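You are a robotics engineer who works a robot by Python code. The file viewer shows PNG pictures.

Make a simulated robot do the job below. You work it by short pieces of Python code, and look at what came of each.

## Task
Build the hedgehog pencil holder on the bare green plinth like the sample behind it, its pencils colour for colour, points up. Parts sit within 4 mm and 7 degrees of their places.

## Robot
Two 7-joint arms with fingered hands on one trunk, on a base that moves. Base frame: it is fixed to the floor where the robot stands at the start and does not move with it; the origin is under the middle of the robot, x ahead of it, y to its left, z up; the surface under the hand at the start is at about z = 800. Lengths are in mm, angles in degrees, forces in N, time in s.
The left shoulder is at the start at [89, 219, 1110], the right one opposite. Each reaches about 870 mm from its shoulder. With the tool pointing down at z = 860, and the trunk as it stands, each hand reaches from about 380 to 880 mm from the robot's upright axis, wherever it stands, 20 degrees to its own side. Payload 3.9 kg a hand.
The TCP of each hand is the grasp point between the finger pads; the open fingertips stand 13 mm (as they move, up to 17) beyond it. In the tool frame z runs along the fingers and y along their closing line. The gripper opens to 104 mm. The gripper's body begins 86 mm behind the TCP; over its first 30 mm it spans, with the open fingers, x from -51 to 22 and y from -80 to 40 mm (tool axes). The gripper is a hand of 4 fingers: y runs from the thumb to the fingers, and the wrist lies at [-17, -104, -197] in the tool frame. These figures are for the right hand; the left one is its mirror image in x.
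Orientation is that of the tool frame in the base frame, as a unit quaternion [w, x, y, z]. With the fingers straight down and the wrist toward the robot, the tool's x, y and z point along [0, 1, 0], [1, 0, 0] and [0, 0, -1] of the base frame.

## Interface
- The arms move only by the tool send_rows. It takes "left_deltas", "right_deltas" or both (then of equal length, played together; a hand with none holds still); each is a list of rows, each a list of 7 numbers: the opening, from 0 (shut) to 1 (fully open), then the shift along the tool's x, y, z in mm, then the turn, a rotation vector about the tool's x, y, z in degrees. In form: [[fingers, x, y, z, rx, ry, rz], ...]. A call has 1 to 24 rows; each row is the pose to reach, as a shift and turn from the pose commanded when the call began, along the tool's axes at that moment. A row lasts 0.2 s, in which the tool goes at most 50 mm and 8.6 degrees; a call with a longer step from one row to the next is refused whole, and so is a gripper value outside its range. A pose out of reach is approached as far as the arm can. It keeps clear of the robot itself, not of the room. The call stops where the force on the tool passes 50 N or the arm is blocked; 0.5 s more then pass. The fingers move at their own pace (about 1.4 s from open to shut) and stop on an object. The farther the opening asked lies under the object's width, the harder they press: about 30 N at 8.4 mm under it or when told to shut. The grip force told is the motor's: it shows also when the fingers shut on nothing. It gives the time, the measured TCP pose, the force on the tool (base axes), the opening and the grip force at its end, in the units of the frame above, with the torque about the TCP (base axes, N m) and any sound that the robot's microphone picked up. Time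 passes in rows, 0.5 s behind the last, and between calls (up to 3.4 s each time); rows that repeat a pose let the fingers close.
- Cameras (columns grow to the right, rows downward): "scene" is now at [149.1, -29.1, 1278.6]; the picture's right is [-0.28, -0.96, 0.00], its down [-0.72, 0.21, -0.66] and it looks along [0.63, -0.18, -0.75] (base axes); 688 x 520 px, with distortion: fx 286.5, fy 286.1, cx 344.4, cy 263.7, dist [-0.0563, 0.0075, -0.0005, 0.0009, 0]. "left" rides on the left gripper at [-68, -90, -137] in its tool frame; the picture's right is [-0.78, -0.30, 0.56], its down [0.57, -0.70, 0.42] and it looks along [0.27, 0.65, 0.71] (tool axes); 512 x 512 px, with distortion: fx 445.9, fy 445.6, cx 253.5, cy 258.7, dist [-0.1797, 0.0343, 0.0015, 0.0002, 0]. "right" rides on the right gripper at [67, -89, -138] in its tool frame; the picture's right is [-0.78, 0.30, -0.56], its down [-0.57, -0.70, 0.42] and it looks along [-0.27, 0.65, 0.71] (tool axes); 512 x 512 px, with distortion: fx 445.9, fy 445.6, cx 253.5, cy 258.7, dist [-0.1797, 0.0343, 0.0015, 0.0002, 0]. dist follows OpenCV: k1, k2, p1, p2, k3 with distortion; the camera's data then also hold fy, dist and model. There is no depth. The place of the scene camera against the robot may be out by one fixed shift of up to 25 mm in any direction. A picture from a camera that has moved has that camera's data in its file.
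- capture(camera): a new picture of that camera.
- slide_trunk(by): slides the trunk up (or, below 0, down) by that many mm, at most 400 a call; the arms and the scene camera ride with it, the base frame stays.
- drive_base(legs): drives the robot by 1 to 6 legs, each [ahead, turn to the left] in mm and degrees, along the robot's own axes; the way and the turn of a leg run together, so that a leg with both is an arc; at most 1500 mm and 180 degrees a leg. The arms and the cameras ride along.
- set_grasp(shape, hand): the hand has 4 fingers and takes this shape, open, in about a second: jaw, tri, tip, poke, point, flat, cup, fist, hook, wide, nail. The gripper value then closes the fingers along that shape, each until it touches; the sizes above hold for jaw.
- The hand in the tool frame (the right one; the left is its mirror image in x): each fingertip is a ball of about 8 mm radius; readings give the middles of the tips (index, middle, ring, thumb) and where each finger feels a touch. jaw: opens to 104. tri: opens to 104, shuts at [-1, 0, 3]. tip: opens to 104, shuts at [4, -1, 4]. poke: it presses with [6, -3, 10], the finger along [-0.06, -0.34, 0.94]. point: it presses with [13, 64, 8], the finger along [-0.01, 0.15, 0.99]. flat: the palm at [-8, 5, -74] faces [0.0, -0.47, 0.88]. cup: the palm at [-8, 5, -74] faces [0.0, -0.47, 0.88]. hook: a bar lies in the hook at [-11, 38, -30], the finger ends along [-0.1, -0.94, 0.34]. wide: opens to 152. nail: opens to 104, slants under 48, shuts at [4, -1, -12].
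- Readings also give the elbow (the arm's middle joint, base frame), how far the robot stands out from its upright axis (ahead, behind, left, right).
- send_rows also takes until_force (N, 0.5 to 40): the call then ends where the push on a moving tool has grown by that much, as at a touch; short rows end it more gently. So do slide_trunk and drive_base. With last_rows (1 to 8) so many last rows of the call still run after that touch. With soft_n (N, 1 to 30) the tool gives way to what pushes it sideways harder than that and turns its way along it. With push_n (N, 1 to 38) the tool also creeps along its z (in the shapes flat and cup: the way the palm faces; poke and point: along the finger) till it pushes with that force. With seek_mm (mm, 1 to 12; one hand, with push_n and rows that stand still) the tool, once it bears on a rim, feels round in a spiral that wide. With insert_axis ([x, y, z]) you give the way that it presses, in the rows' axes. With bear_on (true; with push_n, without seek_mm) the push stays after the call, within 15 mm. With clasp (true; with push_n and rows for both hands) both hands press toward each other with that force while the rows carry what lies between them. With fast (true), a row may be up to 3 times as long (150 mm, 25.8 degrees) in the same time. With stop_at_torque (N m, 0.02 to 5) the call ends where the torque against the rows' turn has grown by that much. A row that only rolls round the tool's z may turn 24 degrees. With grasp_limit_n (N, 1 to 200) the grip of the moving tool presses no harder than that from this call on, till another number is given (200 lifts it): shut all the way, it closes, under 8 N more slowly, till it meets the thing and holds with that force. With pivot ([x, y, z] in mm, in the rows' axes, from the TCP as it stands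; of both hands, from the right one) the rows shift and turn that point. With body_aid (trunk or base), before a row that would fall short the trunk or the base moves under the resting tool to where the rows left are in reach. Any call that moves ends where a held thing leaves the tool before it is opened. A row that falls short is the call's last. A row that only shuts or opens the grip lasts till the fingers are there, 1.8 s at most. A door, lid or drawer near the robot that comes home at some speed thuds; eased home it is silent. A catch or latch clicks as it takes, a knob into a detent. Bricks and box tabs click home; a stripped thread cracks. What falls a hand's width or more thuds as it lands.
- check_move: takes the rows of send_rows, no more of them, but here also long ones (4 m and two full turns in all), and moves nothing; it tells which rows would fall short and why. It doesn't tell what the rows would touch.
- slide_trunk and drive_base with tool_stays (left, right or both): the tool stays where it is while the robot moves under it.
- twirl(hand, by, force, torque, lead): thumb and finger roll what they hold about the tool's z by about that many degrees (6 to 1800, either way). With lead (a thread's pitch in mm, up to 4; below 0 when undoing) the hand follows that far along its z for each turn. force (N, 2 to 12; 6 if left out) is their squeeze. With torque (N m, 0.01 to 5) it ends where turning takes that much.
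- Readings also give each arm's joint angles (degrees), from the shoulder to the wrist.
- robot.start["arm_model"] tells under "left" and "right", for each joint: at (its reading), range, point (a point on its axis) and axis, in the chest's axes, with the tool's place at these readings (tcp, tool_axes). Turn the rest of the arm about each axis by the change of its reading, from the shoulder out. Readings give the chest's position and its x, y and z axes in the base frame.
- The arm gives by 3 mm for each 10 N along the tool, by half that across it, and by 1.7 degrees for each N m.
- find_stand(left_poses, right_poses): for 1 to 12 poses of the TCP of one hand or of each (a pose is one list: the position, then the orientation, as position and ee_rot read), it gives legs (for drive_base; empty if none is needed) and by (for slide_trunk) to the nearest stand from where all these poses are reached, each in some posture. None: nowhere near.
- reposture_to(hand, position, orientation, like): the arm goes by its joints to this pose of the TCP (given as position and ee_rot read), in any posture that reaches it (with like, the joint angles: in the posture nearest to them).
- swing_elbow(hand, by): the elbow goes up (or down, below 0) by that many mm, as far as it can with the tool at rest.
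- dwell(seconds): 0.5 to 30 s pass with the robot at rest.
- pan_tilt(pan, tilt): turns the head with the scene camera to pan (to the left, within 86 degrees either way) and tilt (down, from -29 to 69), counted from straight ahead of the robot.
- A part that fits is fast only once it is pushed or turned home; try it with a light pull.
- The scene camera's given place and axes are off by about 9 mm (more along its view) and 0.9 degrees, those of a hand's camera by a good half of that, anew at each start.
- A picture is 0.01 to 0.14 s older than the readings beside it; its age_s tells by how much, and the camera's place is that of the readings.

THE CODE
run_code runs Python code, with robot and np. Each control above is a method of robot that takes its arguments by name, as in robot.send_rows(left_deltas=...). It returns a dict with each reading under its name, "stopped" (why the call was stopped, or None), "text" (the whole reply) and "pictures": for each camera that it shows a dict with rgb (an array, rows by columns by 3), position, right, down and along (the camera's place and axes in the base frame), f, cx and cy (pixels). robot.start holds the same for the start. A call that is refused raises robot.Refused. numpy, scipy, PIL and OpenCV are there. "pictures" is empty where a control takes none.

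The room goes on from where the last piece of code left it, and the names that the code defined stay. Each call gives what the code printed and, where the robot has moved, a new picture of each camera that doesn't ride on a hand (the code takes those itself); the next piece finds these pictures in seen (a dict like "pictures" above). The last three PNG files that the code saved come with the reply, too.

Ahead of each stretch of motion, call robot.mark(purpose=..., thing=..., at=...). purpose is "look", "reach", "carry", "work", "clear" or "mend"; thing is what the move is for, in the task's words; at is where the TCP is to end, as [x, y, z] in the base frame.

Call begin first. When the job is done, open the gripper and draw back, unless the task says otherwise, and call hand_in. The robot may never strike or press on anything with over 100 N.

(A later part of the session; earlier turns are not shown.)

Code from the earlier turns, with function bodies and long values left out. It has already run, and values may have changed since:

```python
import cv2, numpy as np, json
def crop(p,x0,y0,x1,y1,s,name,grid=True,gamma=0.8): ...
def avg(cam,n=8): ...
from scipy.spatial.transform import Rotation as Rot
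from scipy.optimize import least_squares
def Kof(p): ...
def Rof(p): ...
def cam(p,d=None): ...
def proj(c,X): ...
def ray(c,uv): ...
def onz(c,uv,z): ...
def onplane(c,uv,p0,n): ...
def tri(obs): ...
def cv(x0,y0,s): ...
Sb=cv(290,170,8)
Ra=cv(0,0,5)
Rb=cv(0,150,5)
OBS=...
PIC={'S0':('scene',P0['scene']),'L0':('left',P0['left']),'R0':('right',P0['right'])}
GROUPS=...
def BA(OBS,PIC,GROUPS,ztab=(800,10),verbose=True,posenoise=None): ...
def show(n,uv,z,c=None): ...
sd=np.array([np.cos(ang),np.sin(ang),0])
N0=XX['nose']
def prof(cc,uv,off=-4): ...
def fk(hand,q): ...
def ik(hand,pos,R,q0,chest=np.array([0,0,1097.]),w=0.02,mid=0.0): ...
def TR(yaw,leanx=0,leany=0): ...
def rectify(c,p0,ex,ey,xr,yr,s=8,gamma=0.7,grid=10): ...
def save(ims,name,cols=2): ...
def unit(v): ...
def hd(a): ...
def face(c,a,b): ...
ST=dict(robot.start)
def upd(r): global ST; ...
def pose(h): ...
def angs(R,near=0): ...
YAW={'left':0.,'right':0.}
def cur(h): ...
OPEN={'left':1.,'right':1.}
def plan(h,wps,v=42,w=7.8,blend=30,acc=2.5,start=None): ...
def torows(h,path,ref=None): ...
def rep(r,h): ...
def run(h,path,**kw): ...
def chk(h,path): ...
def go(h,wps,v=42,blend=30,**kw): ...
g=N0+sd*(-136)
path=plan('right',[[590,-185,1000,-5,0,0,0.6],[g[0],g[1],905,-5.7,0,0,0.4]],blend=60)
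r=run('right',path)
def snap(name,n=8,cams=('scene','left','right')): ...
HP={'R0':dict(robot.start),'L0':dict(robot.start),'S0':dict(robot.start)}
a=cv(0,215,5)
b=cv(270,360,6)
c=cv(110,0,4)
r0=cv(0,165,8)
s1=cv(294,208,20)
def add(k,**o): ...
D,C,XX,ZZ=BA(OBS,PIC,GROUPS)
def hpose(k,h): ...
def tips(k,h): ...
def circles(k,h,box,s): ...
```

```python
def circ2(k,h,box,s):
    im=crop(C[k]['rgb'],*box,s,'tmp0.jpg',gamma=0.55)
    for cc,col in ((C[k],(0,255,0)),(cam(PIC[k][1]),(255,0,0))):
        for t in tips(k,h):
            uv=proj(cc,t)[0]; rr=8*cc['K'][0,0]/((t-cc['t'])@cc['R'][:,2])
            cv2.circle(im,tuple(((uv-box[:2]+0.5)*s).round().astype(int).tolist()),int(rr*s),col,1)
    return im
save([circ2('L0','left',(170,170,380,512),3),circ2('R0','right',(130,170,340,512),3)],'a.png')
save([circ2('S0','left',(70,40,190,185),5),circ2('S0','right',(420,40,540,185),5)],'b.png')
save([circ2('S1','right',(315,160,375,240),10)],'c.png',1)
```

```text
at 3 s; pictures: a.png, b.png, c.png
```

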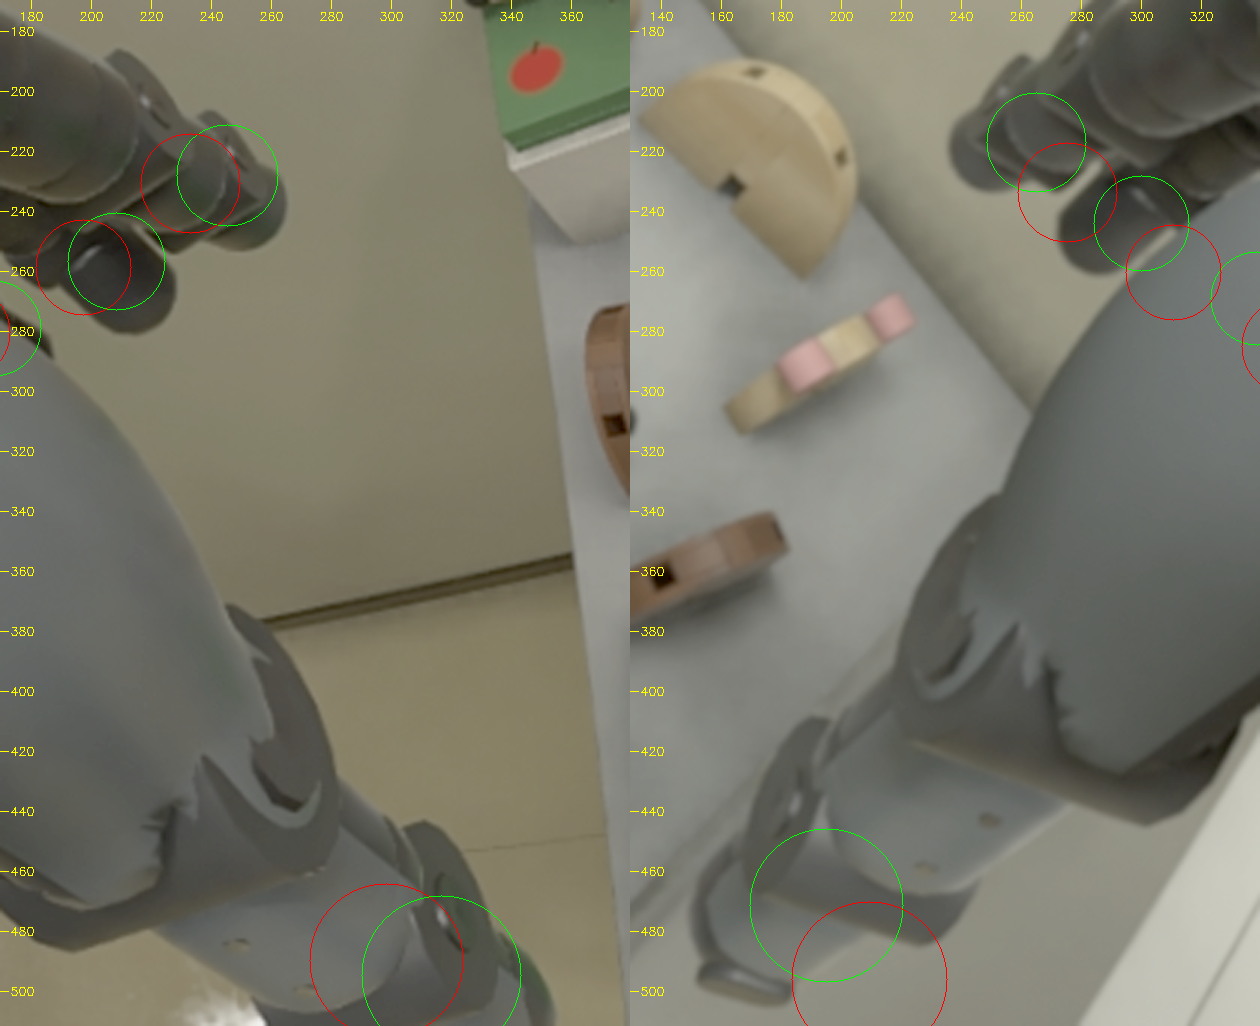

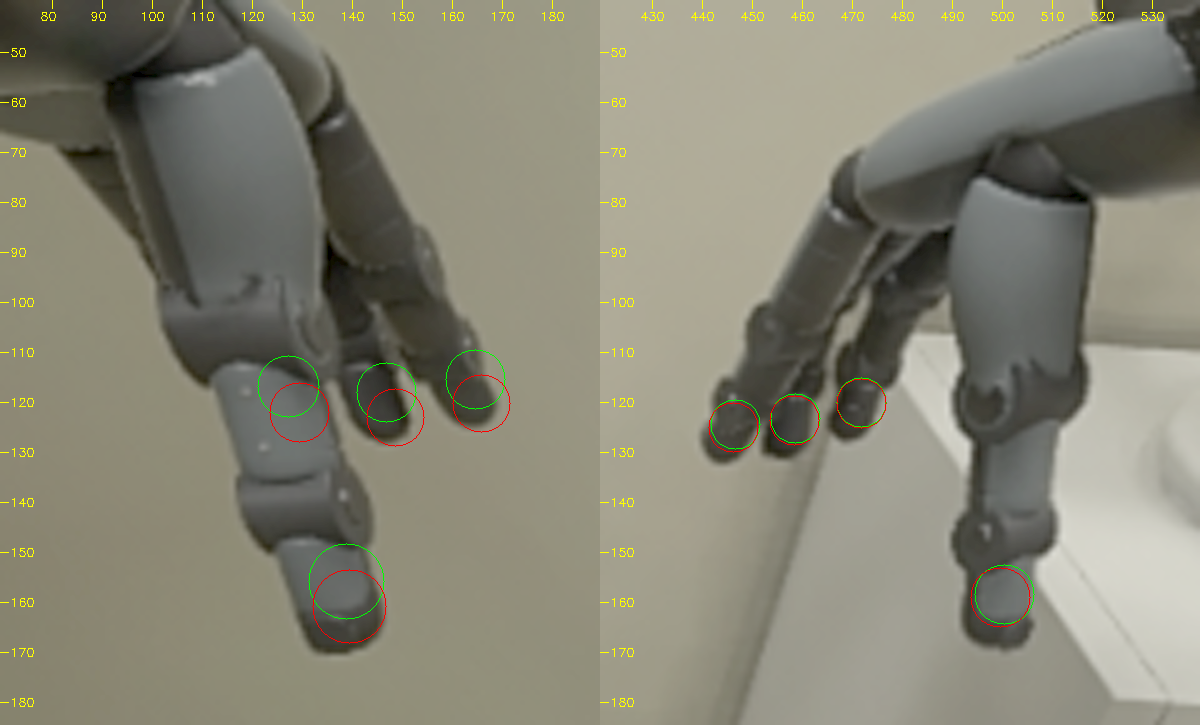

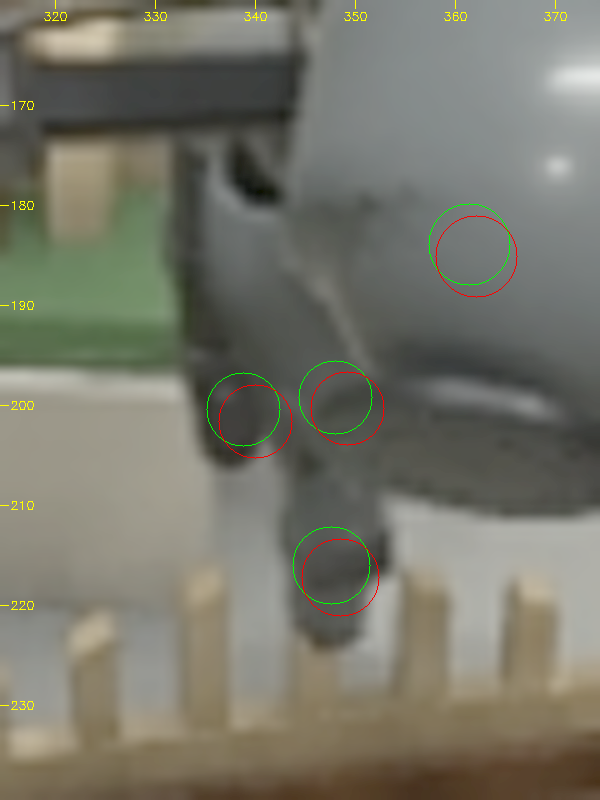

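```python
from scipy.sparse import lil_matrix
TIPS=[('R0','right',0,(250,219.5)),('R0','right',1,(286,246.5)),('R1','right',0,(233.5,268)),('L0','left',0,(251.5,239)),('L0','left',1,(214,266.5)),
('S0','right',0,(444,127.5)),('S0','right',1,(456,126.5)),('S0','right',2,(469,123)),('S0','left',0,(164.5,119.5)),('S0','left',1,(146.5,122.5)),('S1','right',0,(337.2,202.5))]
def BA2(verbose=2,sp=(0.4,0.08)):
    names=[k for k in OBS if len(OBS[k])>=2]
    used=[c for c in PIC if any(c in OBS[k] for k in names) or any(t[0]==c for t in TIPS)]
    C0={k:cam(PIC[k][1],D[PIC[k][0]]) for k in used}
    X0=np.array([tri([(C0[c],uv) for c,uv in OBS[k].items()])[0] for k in names])
    cams=['scene','left','right']; gs=list(GROUPS); ng=len(gs); nu=len(used)
    IDX={c:[i for i,k in enumerate(names) if c in OBS[k]] for c in used}
    UV={c:np.array([OBS[names[i]][c] for i in IDX[c]]) for c in used}
    B={c:cam(PIC[c][1]) for c in used}
    def mk(c,d): b=dict(B[c]); b['t']=b['t']+b['R']@d[:3]; b['R']=b['R']@Rot.from_rotvec(np.radians(d[3:6])).as_matrix(); return b
    def unpack(v): return {c:v[6*i:6*i+6] for i,c in enumerate(cams)},v[18:21],v[21:21+ng],v[21+ng:21+ng+6*nu].reshape(-1,6),v[21+ng+6*nu:].reshape(-1,3)
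    HPS={(t[0],t[1]):hpose(t[0],t[1]) for t in TIPS}
    def f(v):
        Dd,fo,zs,E,X=unpack(v); r=[]; cs={}
        for j,c in enumerate(used):
            cs[c]=mk(c,Dd[PIC[c][0]]+E[j])
            if IDX[c]: r.append(((proj(cs[c],X[IDX[c]])-UV[c])/0.45).ravel())
        for c,h,i,uv in TIPS:
            p,R=HPS[c,h]; t=np.array(HP[c][h+'_fingertips'][i])+fo*[1 if h=='right' else -1,1,1]
            r.append((proj(cs[c],p+R@t)[0]-uv)/(0.7 if c[0]=='S' else 1.5))
        r.append((fo-[0,0,4])/[1.5,2,3]); r.append((E/np.repeat(sp,3)).ravel())
        r.append(Dd['scene']/[12,12,14,.7,.7,.7]); r.append(Dd['left']/[4,4,5,.45,.45,.45]); r.append(Dd['right']/[4,4,5,.45,.45,.45])
        for g,z in zip(gs,zs): r.append(np.array([(X[names.index(k),2]-z)/0.4 for k in GROUPS[g] if k in names]))
        return np.concatenate(r)
    v0=np.r_[np.concatenate([D[c] for c in cams]),0,0,4,[np.mean([X0[names.index(k),2] for k in GROUPS[g] if k in names]) for g in gs],np.zeros(6*nu),X0.ravel()]
    s=least_squares(f,v0,loss='soft_l1',f_scale=2,x_scale='jac',max_nfev=30)
    Dd,fo,zs,E,X=unpack(s.x); sig=np.sqrt(np.diag(np.linalg.inv(s.jac.T@s.jac)))
    for j,c in enumerate(used): C[c]=mk(c,Dd[PIC[c][0]]+E[j])
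    for c in PIC:
        if c not in used: C[c]=cam(PIC[c][1],Dd[PIC[c][0]])
    D.update(Dd); XX.update(zip(names,X)); ZZ.update(zip(gs,zs))
    for i,c in enumerate(cams): print(c,np.round(Dd[c],2).tolist(),'+-',np.round(sig[6*i:6*i+6],2).tolist())
    print('tip offset',fo,{g:round(float(z),1) for g,z in zip(gs,zs)},sig[21:21+ng],'cost',round(s.cost,1),len(s.fun)-len(s.x))
    if verbose>0: print({c:np.round(E[j],2).tolist() for j,c in enumerate(used)})
    for k,x in zip(names,X):
        e={c:round(float(np.linalg.norm(proj(C[c],x)[0]-uv)),1) for c,uv in OBS[k].items()}
        if verbose>1 or max(e.values())>1.2: print(k,x,e)
BA2(1)
for k in ['nose','T5a','T5b','T5c','T5d','T5e','T1a','stand_NR','pl_FL','pl_NL','slotA_FL']: print(k,XX[k])
```

```text
scene [-7.49, 2.39, 2.79, 0.1, 1.19, -0.07] +- [2.59, 2.94, 2.46, 0.21, 0.23, 0.16]
left [-3.82, -2.48, 5.15, -0.18, -0.34, 0.05] +- [1.93, 1.94, 2.51, 0.25, 0.25, 0.16]
right [6.63, 6.81, -0.45, -0.55, 0.36, -0.21] +- [1.57, 1.89, 2.35, 0.22, 0.15, 0.16]
tip offset [ 0.8 -0.8  4.7] {'table': 795.8, 'plinth': 811.5, 'splinth': 881.0} [2.7 3.  2.7] cost 35.2 112
{'S0': [-0.03, -0.03, -0.0, 0.02, 0.0, -0.0], 'L0': [-0.03, -0.02, 0.03, -0.01, -0.01, 0.0], 'R0': [0.13, 0.08, 0.03, -0.03, 0.04, 0.0], 'S1': [0.02, 0.03, 0.01, -0.01, 0.01, 0.0], 'R1': [-0.08, -0.03, -0.04, 0.01, -0.02, -0.01]}
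T5b [ 611.5 -179.5  868.5] {'R1': 0.5, 'R0': 1.4}
nose [ 601.8 -316.4  823.8]
T5a [ 612.9 -170.5  872.7]
T5b [ 611.5 -179.5  868.5]
T5c [ 622.3 -171.6  871.6]
T5d [ 621.5 -180.3  868.9]
T5e [ 613.9 -170.6  830.1]
T1a [622.7 -69.2 835. ]
stand_NR [ 573.9 -296.9  800.2]
pl_FL [633.1 133.5 811.5]
pl_NL [521.  174.4 811.5]
slotA_FL [564.4 105.9 811.5]
at 3 s; pictures: none, as the robot has not moved
```

```python
a=cv(0,215,5)
pts=np.array([onz(C['R1'],a(*uv),830.1) for uv in [(120,238),(249,321),(331,376),(454,461),(540,518),(663,597),(743,648),(864,719)]])
print(pts); print(np.degrees(np.arctan(np.polyfit(pts[:,1],pts[:,0],1)[0])), np.linalg.norm(np.diff(pts,axis=0),axis=1))
pts2=np.array([onz(C['R1'],a(*uv),830.1) for uv in [(174,174),(386,311),(594,460),(808,601)]]); print(pts2, np.linalg.norm(pts2-pts[[0,2,4,6]],axis=1))
r=go('right',[[617,-175.3,880,-5.8,0,0,0.3],[617,-175.3,830.5,-5.8,0,0,0.28]],v=25,blend=15)
snap(2)
crop(C['R2']['rgb'],0,0,512,512,2,'a.png')
crop(C['S2']['rgb'],290,190,420,270,9,'b.png')
print(ST['right_fingertips'])
```

```text
[[ 622.3  -80.6  830.1]
 [ 621.3  -95.5  830.1]
 [ 620.3 -105.2  830.1]
 [ 618.6 -120.1  830.1]
 [ 617.5 -130.5  830.1]
 [ 616.  -145.5  830.1]
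 [ 615.  -155.5  830.1]
 [ 614.  -170.7  830.1]]
5.551747880639943 [15.   9.8 14.9 10.5 15.1 10.  15.2]
[[ 631.4  -81.6  830.1]
 [ 629.7 -106.9  830.1]
 [ 626.1 -133.   830.1]
 [ 623.3 -160.2  830.1]] [9.1 9.5 9.  9.5]
t 4.5 stop: None | right [616.9, -175.0, 837.3, -5.68, -0.98, -0.11] F [1.3, -2.0, 11.6] T [-0.27, -0.01, 0.03] open 26.7 grip 0.2 {'right_touch': [None, None, [-27.8, 5.1, -31.2], None], "right joints allow a turn about the tool's z of": [110.0, -210.0]}
[[8.9, 21.0, 4.8], [-10.6, 20.5, 2.7], [-30.6, -7.8, -56.9], [0.1, -19.2, 2.3]]
at 5 s; pictures: scene, a.png, b.png
```

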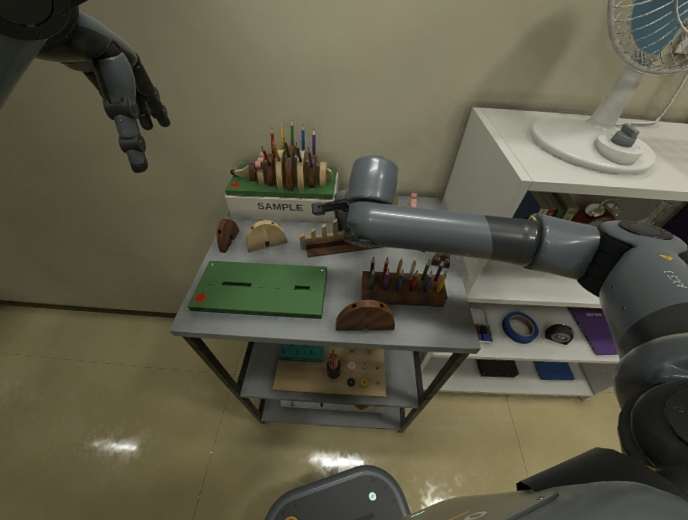

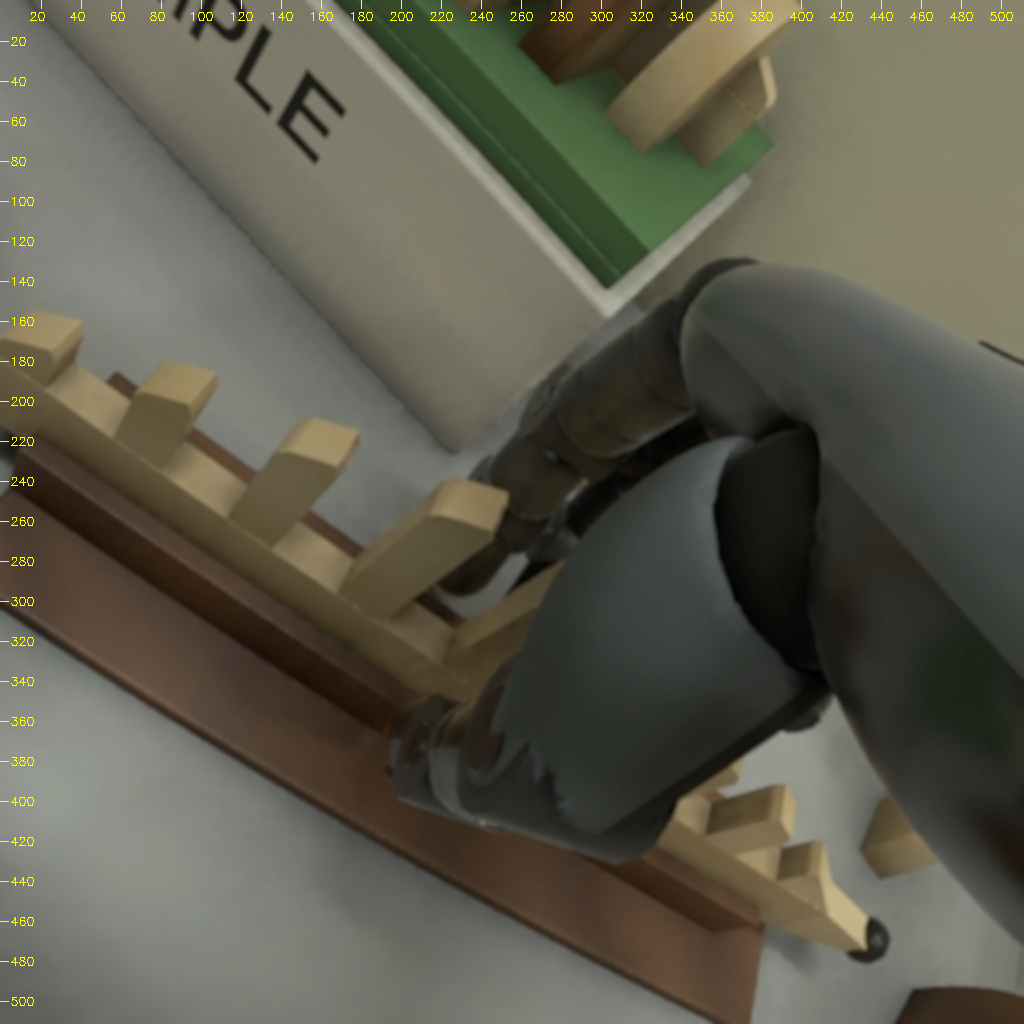

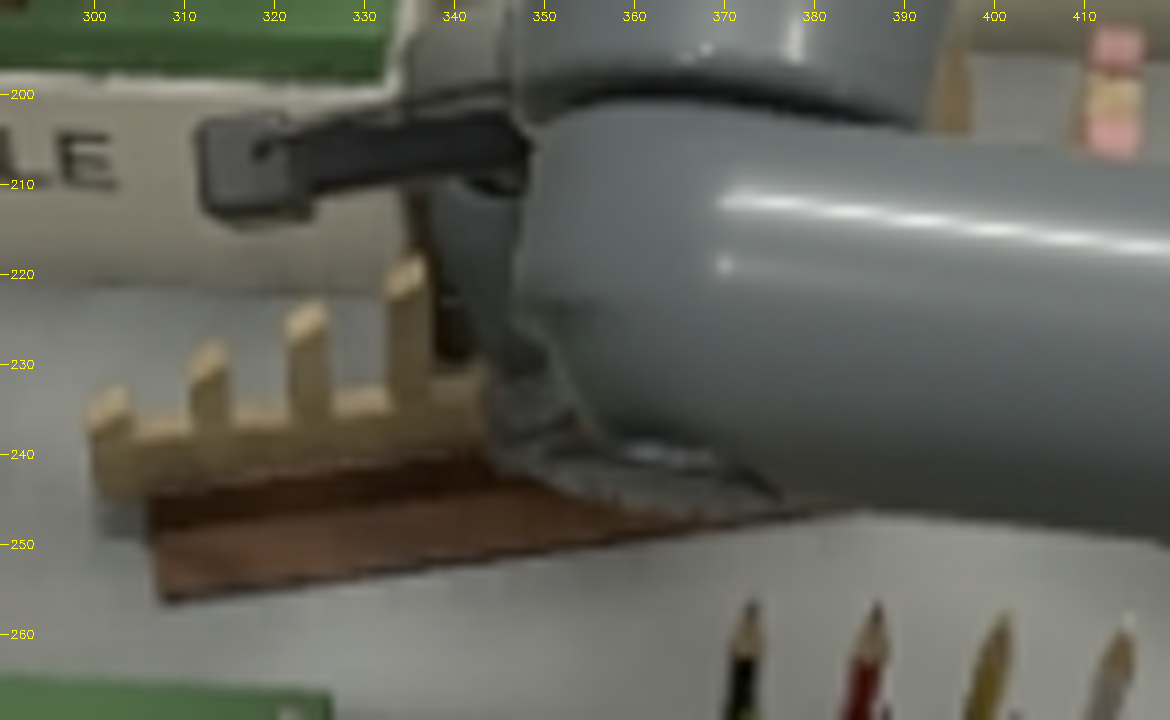

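```python
crop(C['R2']['rgb'],0,140,270,360,5,'a.png')
crop(C['R2']['rgb'],320,360,480,512,6,'b.png')
crop(C['R2']['rgb'],200,0,400,240,4,'c.png')
```

```text
at 5 s; pictures: a.png, b.png, c.png
```

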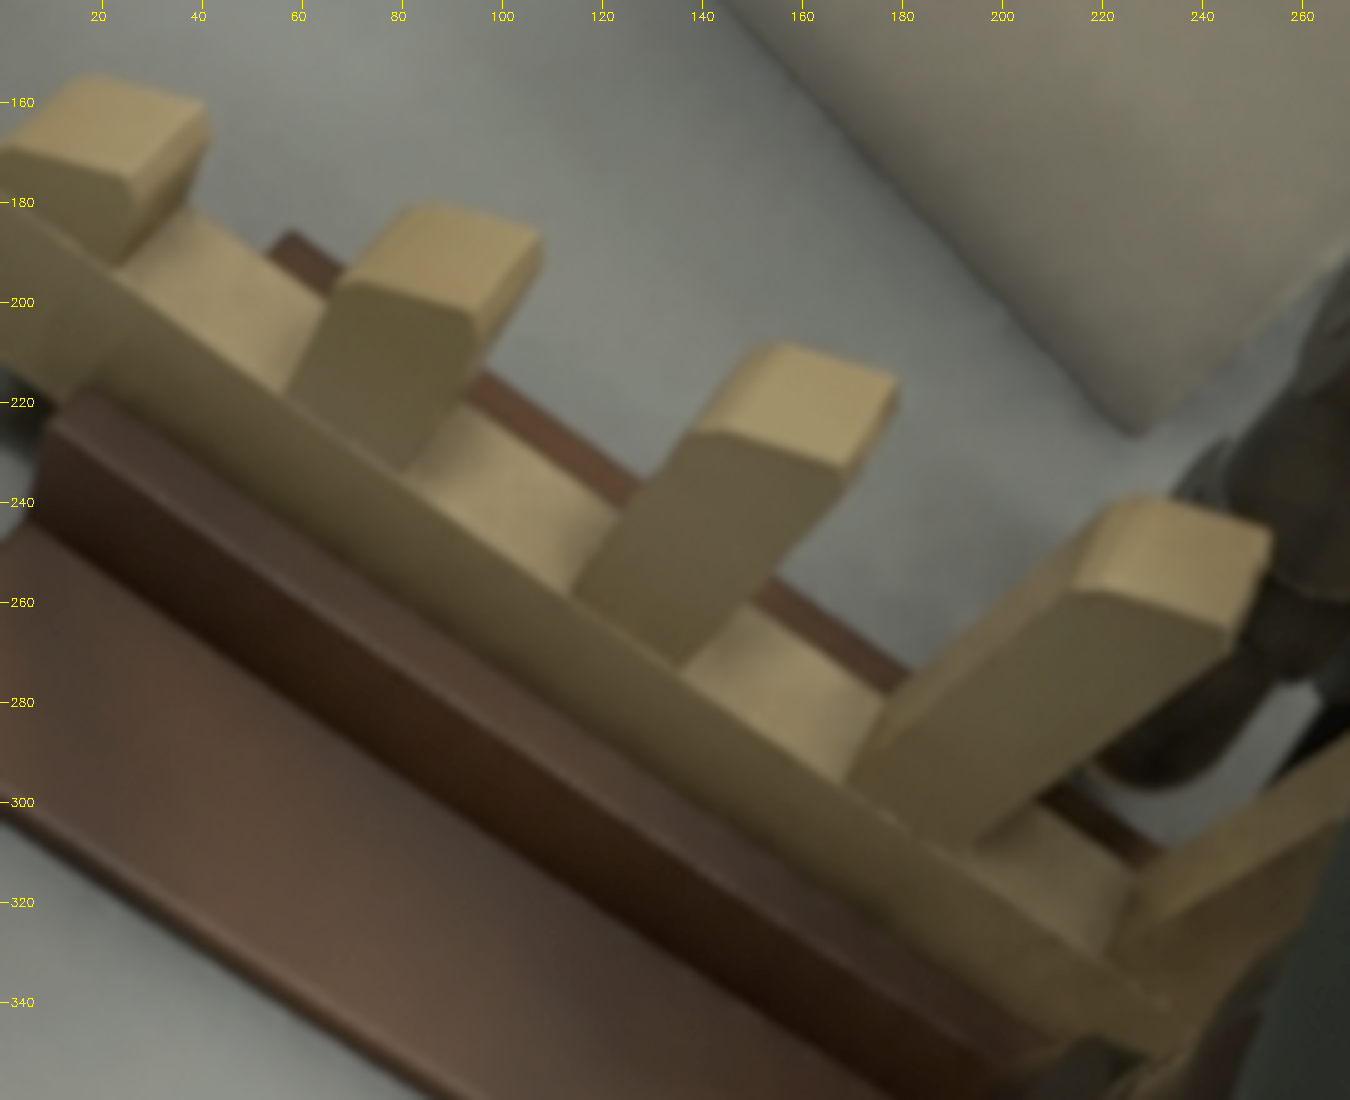

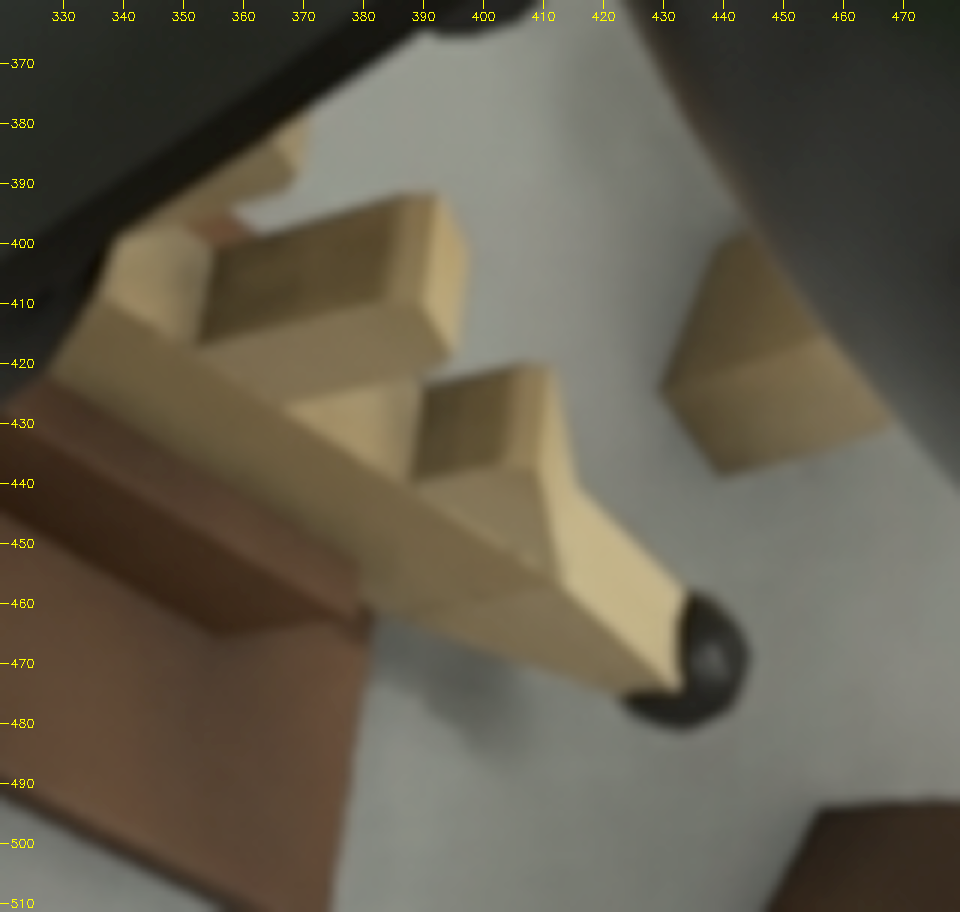

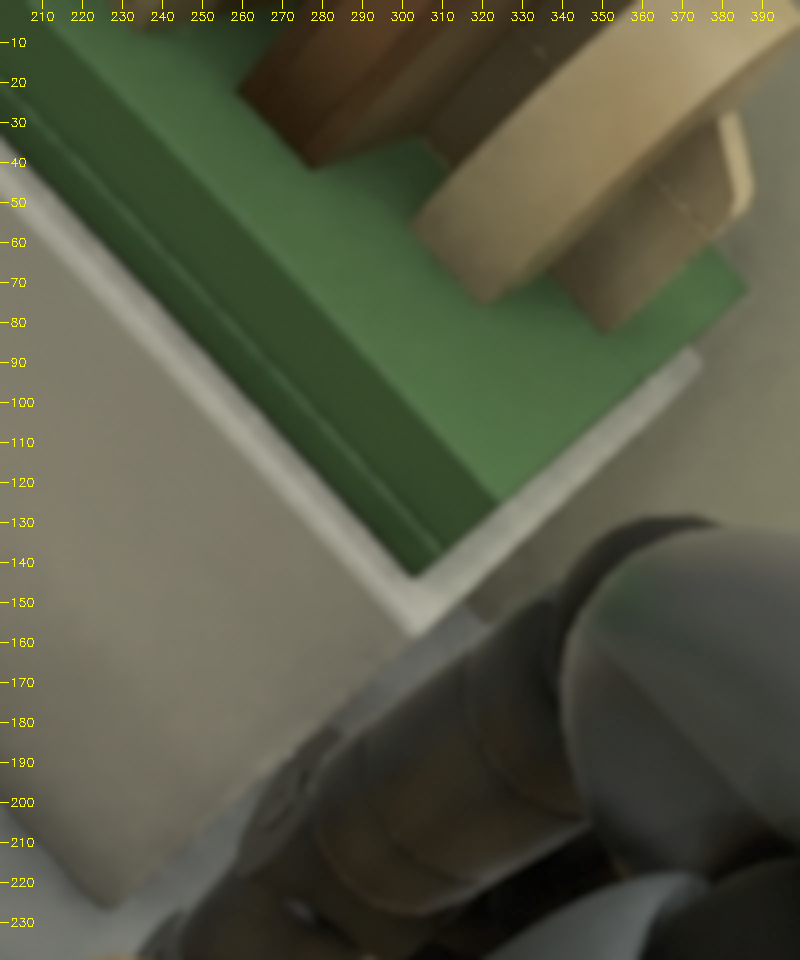

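```python
a=cv(0,140,5);b=cv(320,360,6);c=cv(200,0,4);a1=cv(0,215,5)
add('box_NRb',R2=a(1137,438)); add('s_plNR',R2=c(499,501)); add('s_plNRb',R2=c(414,579)); add('s_plFR',R2=c(749,289))
add('s_purA',R2=c(234,90)); add('s_purB',R2=c(311,170)); add('s_tailB',R2=c(487,307))
add('nose',R2=b(681,660)); add('ears_NL',R2=b(657,389)); add('ears_NR',R2=b(721,478))
for k,u1,u2 in [('g1a',(120,238),(113,266)),('g1b',(249,321),(282,393)),('g2a',(331,376),(401,472)),('g2b',(454,461),(570,593)),('g3a',(540,518),(678,667)),('g3b',(663,597),(845,782)),('g4a',(743,648),(957,855))]: add(k,R1=a1(*u1),R2=a(*u2))
GROUPS['gap']=['g1a','g1b','g2a','g2b','g3a','g3b','g4a','T5e']
add('stand_FL',R1=a1(254,135),R2=a(291,228)); add('rail_NL',R1=a1(73,333),R2=a(45,424))
for k in ['T5a','T5b','T5c','T5d','T2b','T3b','T4b']: OBS.pop(k)
BA2(1)
for k in ['nose','g1a','g1b','g2a','g2b','g3a','g3b','g4a','T5e','T1a','stand_NR','stand_FL','rail_NL','pl_FL','pl_NL','slotA_FL']: print(k,XX[k])
G=np.array([XX[k] for k in ['g1a','g1b','g2a','g2b','g3a','g3b','g4a','T5e']]); pf=np.polyfit(G[:,1],G[:,0],1); print(np.degrees(np.arctan(pf[0])))
sd=hd(-90-np.degrees(np.arctan(pf[0]))); sn=np.array([-sd[1],sd[0],0]); print((XX['nose']-G.mean(0))@sn)
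def pr(uv): X=onplane(C['R2'],uv,G.mean(0),sn); return np.array([(X-XX['nose'])@sd,X[2]-ZZ['gap']])
for uv in [a(10,148),a(128,177),a(137,200),a(332,300),a(352,282),a(468,314),a(475,338),a(700,432),a(838,467),a(1072,592),a(1228,628),a(845,782),b(195,347),b(282,404),b(412,482),b(420,306),b(455,358),b(538,466),b(560,583),b(682,692),b(400,618),a(20,375)]: print(pr(uv))
```

```text
scene [-6.91, 3.07, 3.6, 0.24, 1.12, -0.07] +- [2.55, 2.98, 2.45, 0.21, 0.23, 0.16]
left [-3.59, -2.62, 4.72, -0.14, -0.38, 0.0] +- [1.95, 1.96, 2.48, 0.25, 0.25, 0.16]
right [5.97, 7.34, -1.08, -0.39, 0.47, -0.17] +- [1.55, 1.87, 2.34, 0.2, 0.13, 0.15]
tip offset [ 1.  -0.7  4.5] {'table': 797.5, 'plinth': 812.6, 'splinth': 882.3, 'gap': 832.3} [2.6 2.9 2.6 2.7] cost 45.9 141
{'S0': [-0.02, -0.05, -0.01, 0.03, 0.01, -0.0], 'L0': [-0.03, -0.02, 0.03, -0.0, -0.01, 0.0], 'R0': [0.14, -0.03, 0.08, -0.03, 0.03, 0.02], 'S1': [0.01, 0.05, 0.01, -0.02, 0.0, 0.0], 'R1': [0.11, -0.41, -0.29, 0.05, 0.04, 0.02], 'R2': [-0.21, 0.55, 0.19, -0.03, -0.06, -0.05]}
nose [ 602.1 -315.9  824.8]
g1a [622.1 -80.  832.5]
g1b [620.6 -94.9 832.2]
g2a [ 619.9 -104.9  832.3]
g2b [ 618.1 -119.8  832.3]
g3a [ 617.1 -129.6  832.3]
g3b [ 615.6 -144.7  832.3]
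g4a [ 614.7 -155.   832.4]
T5e [ 613.6 -170.   832.1]
T1a [622.4 -69.  836.7]
stand_NR [ 574.2 -296.4  801.2]
stand_FL [657.7 -84.3 799.6]
rail_NL [617.2 -80.2 817. ]
pl_FL [633.2 133.  812.6]
pl_NL [521.1 173.7 812.6]
slotA_FL [564.5 105.4 812.6]
5.529144367830759
2.8656114581203678
[-246.7    5. ]
[-237.9   10.5]
[-236.7    8.9]
[-221.6   12.8]
[-220.9   15.8]
[-213.2   20.4]
[-212.    18.7]
[-196.5   24.6]
[-188.2   30. ]
[-171.5   33.6]
[-162.9   39.8]
[-171.6   -0.3]
[-70.8  -1.2]
[-60.6  -1.5]
[-45.3  -1.1]
[-68.8  19.1]
[-61.3  16.2]
[-43.9  10.3]
[-24.3  -2.4]
[ 0.3 -7.4]
[-22.7 -21.2]
[-241.2  -20. ]
at 5 s; pictures: none, as the robot has not moved
```

```python
def go2(h,wps,ref,v=42,blend=30,**kw):
    "as go, from a known commanded pose (the hand is pressed off it)"
    ref=np.array(ref,float); path=plan(h,wps,v=v,blend=blend,start=ref[:6])
    n=int(np.ceil(len(path)/24))
    for ch in np.array_split(path,n):
        r=upd(robot.send_rows(**{h+'_deltas':torows(h,ch,ref)},**kw)); OPEN[h]=ch[-1][6]; ref=ch[-1]
        if not r['stopped']: YAW[h]=ch[-1][3]
        rep(r,h)
        if r['stopped']: break
    return r
robot.mark(purpose='reach',thing='spine of the hedgehog',at=[615,-200,833])
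r=go2('right',[[616.6,-179,841,-5.6,0,0,0.28],[615.2,-200.2,839,-5.6,0,0,0.26],[615.1,-200.2,833,-5.6,0,0,0.24]],[617,-175.3,830.5,-5.8,0,0],v=15,blend=6)
snap(3,cams=('right',))
crop(C['R3']['rgb'],0,0,512,512,2,'a.png')
print(ST['right_fingertips'])
```

```text
t 5.6 stop: None | right [615.5, -199.6, 832.3, -5.35, -0.32, 0.18] F [-1.0, 0.5, 0.6] T [-0.04, 0.0, 0.01] open 26.4 grip 0.0 {'right_touch': [None, None, [-27.9, 4.5, -29.1], None], "right joints allow a turn about the tool's z of": [110.0, -210.0]}
[[8.9, 18.6, 4.5], [-12.0, 18.7, 2.9], [-30.9, -6.6, -53.9], [-0.1, -17.6, 1.8]]
at 6 s; pictures: scene, a.png
```

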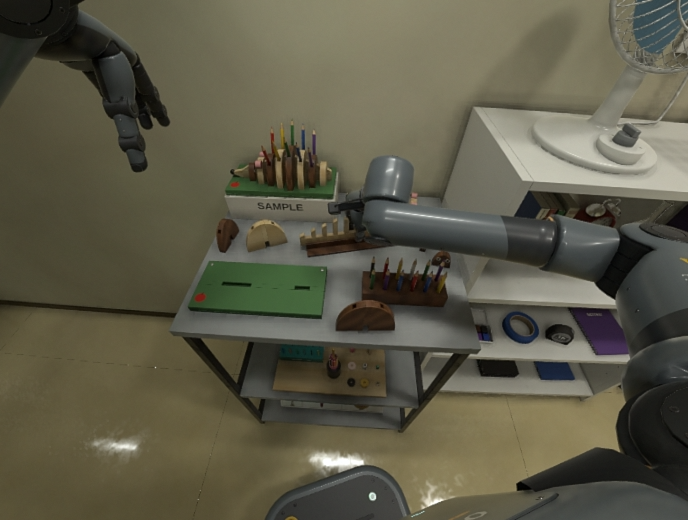

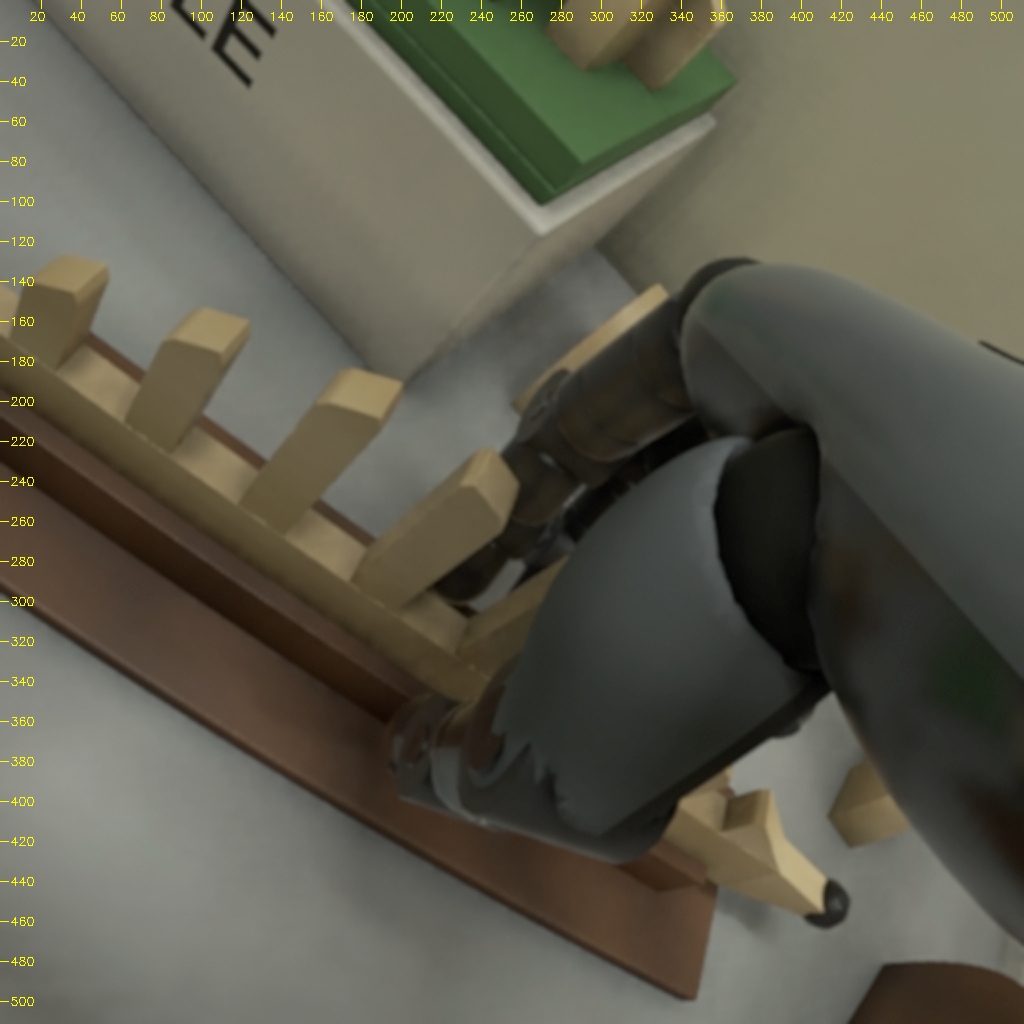

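```python
def grip(h,o,n=1,**kw):
    r=upd(robot.send_rows(**{h+'_deltas':[[o,0,0,0,0,0,0]]*n},**kw)); OPEN[h]=o; rep(r,h); print(ST[h+'_fingertips']); return r
r=grip('right',0)
snap(4,cams=('right',))
crop(C['R4']['rgb'],0,0,512,512,2,'a.png')
```

```text
t 7.4 stop: None | right [614.9, -199.2, 833.2, -5.43, -0.49, 0.02] F [0.8, -1.1, 1.7] T [-0.04, -0.14, -0.03] open 4.4 grip 30.1 {'left_mean force': [-0.05, -0.06, -0.07], 'right_mean force': [0.33, 0.04, 0.95], 'right_touch': [[7.7, 3.4, 2.4], [-8.6, 7.6, 12.0], None, [-1.3, -6.7, 3.2]], "right joints allow a turn about the tool's z of": [110.0, -210.0]}
[[6.9, 7.4, 4.5], [-10.2, 10.2, 3.5], [-29.9, -7.2, -58.7], [0.6, -10.9, 1.4]]
at 7 s; pictures: scene, a.png
```

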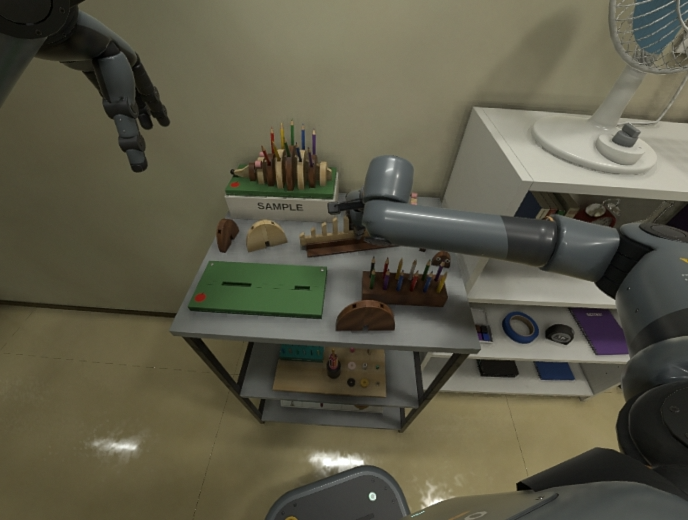

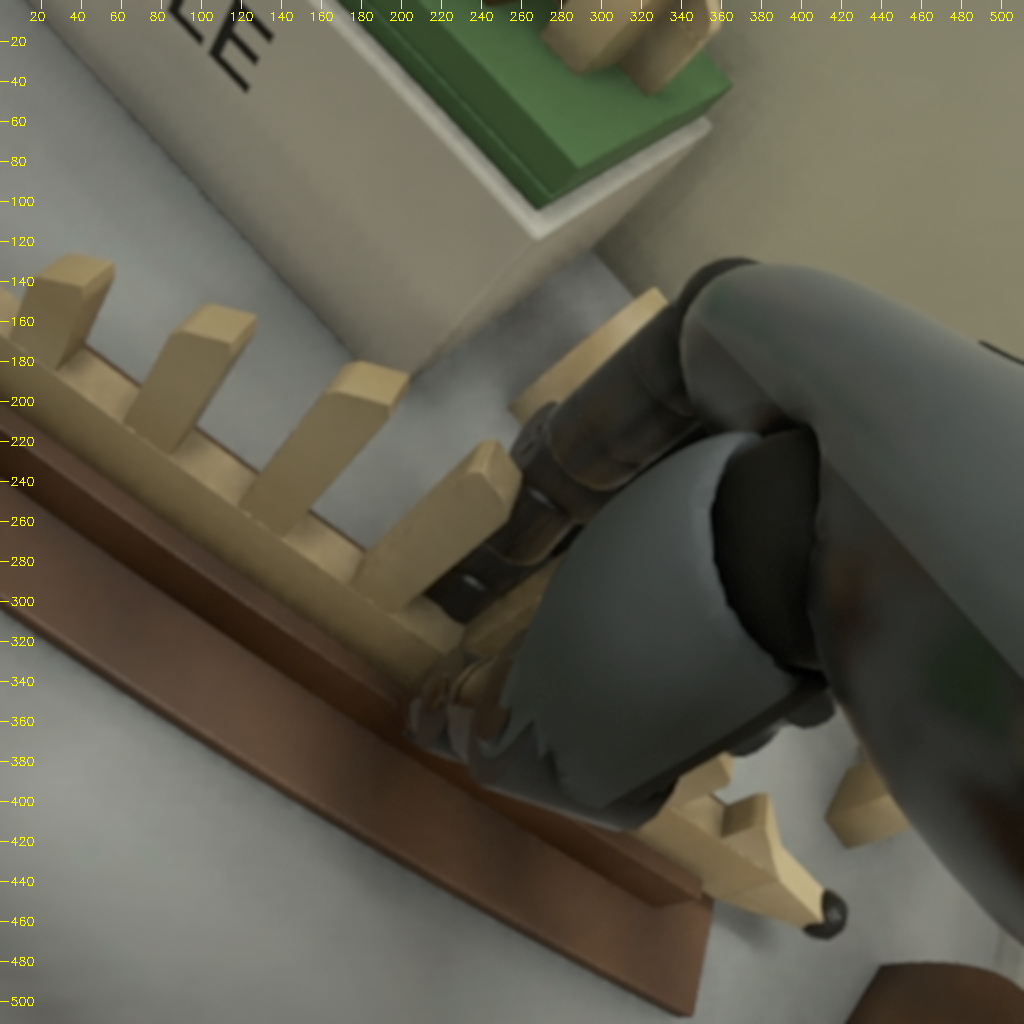

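```python
robot.mark(purpose='carry',thing='spine of the hedgehog',at=[540,35,835])
c0=cur('right')
r=go('right',[np.r_[c0[:2],c0[2]+18,c0[3:],0,9],np.r_[c0[:2],c0[2]+50,c0[3:],0,25]],blend=5)
print(ST['right_fingertips'])
snap(5,cams=('right','scene'))
crop(C['R5']['rgb'],0,0,512,512,2,'a.png')
crop(C['S5']['rgb'],280,170,430,270,8,'b.png')
```

```text
t 8.6 stop: None | right [615.4, -199.3, 884.0, -5.27, -0.32, 0.01] F [0.2, -0.2, -0.7] T [-0.02, 0.03, -0.02] open 4.0 grip 30.0 {'right_touch': [[7.4, 4.8, 3.6], [-11.0, 6.4, 10.8], None, [-1.8, -6.9, 4.2]], "right joints allow a turn about the tool's z of": [120.0, -210.0]}
[[7.0, 9.3, 3.8], [-10.2, 10.2, 3.5], [-29.8, -5.1, -64.6], [-0.9, -11.3, 2.0]]
at 9 s; pictures: scene, a.png, b.png
```

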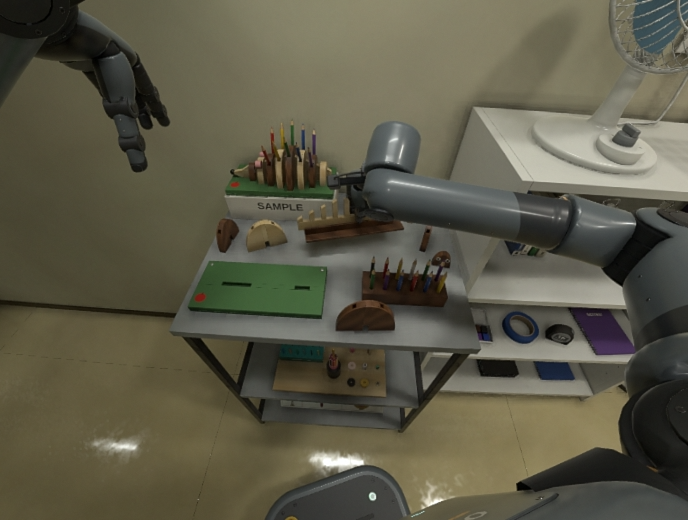

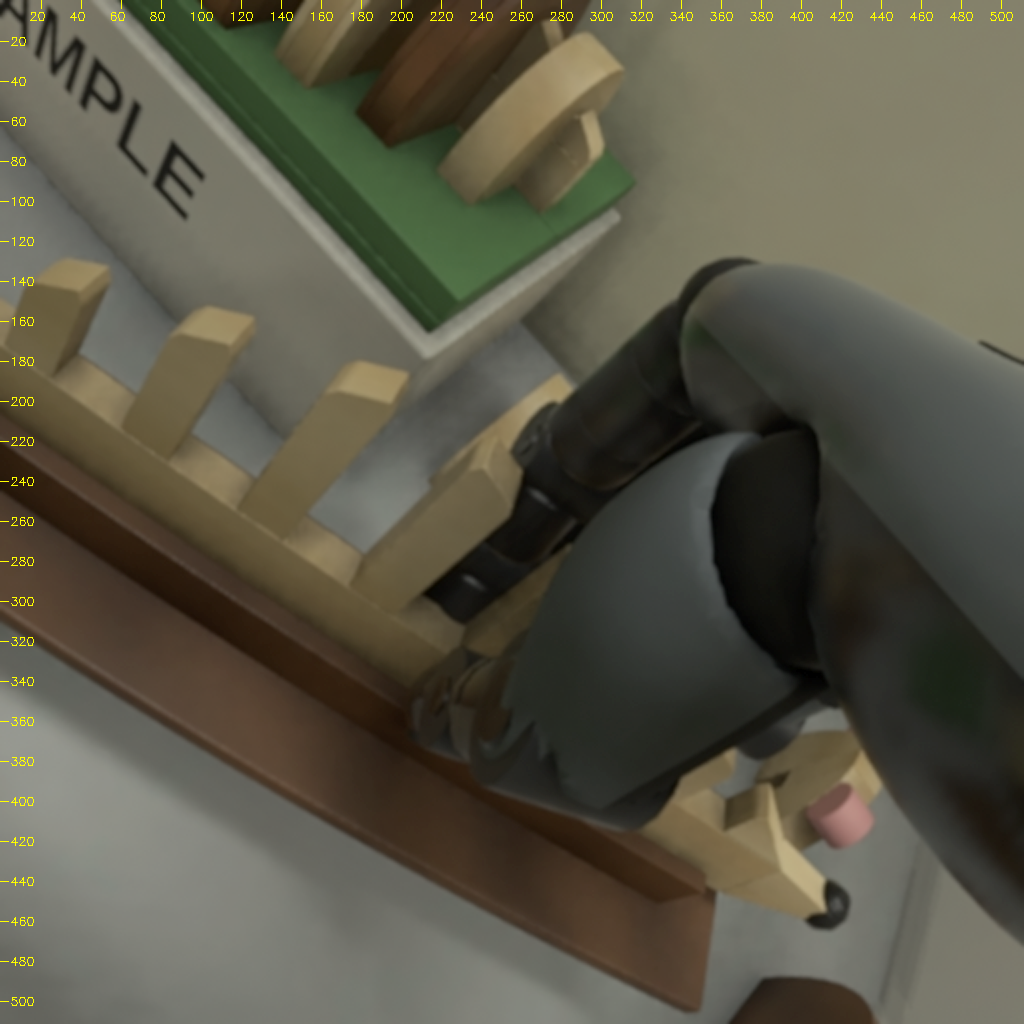

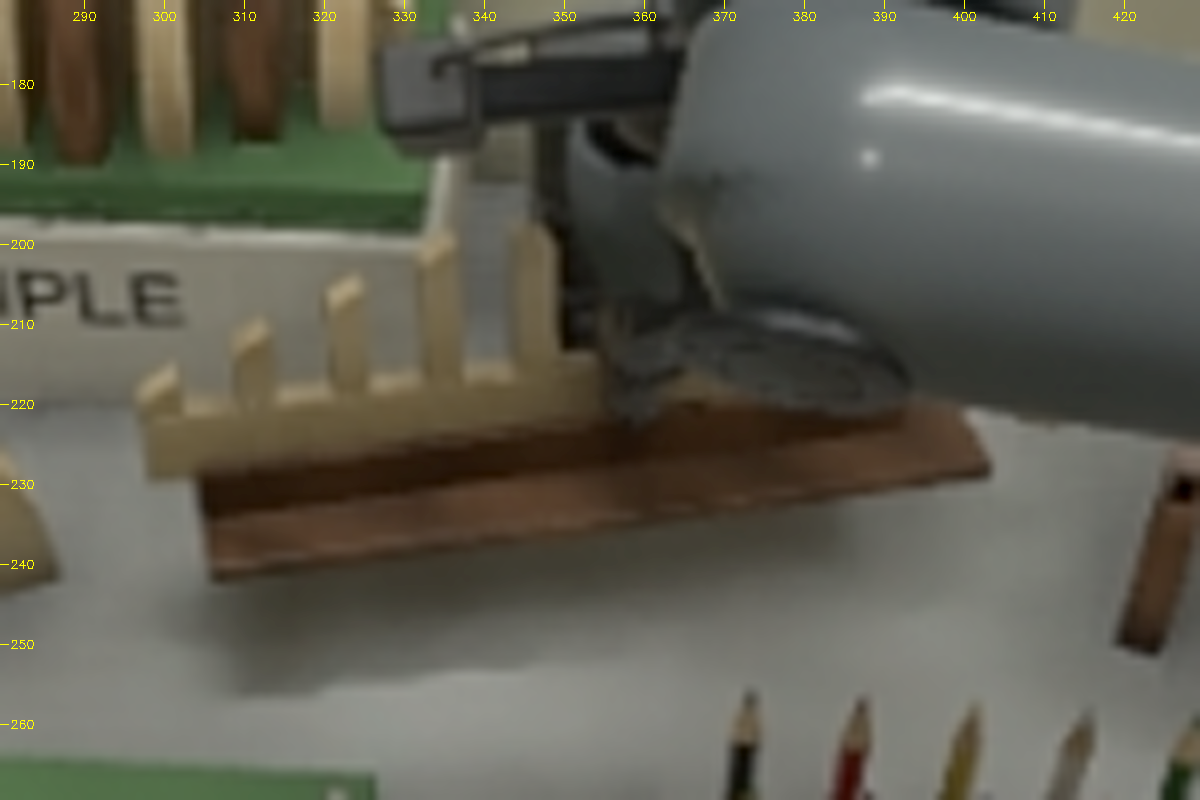

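```python
robot.mark(purpose='mend',thing='spine of the hedgehog and its stand',at=[615,-199,837])
r=go('right',[np.r_[c0[:2],c0[2]+10,c0[3:],0,25],np.r_[c0[:2],c0[2],c0[3:],0,6]],blend=4)
r=grip('right',0.2)
c1=cur('right')
r=go('right',[np.r_[c1[:2],837.5,c1[3:],0.2,10]])
snap(6,cams=('right','scene'))
crop(C['R6']['rgb'],0,0,512,512,2,'a.png')
crop(C['S6']['rgb'],280,170,430,270,8,'b.png')
```

```text
t 9.8 stop: None | right [614.0, -199.8, 834.1, -5.27, -0.49, 0.02] F [0.6, -0.3, 0.8] T [-0.06, -0.08, 0.0] open 4.0 grip 29.9 {'right_touch': [[6.9, 4.0, 3.2], [-10.9, 7.2, 12.2], None, [-0.8, -5.7, 3.7]], "right joints allow a turn about the tool's z of": [110.0, -210.0]}
t 11.3 stop: None | right [613.8, -199.4, 830.9, -5.27, -0.32, 0.18] F [-0.2, 0.0, 0.4] T [-0.02, 0.01, 0.0] open 20.2 grip 0.1 {'left_mean force': [0.03, 0.08, -0.03], 'right_mean force': [-0.24, -0.13, 0.82], "right joints allow a turn about the tool's z of": [110.0, -210.0]}
[[7.8, 18.4, 3.8], [-10.7, 17.8, 4.2], [-29.5, -7.5, -54.9], [0.6, -20.2, 2.6]]
t 11.9 stop: None | right [615.4, -199.0, 839.7, -5.27, -0.32, 0.18] F [0.0, 0.6, -0.4] T [0.0, 0.02, -0.01] open 20.4 grip 0.1 {"right joints allow a turn about the tool's z of": [110.0, -210.0]}
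at 12 s; pictures: scene, a.png, b.png
```

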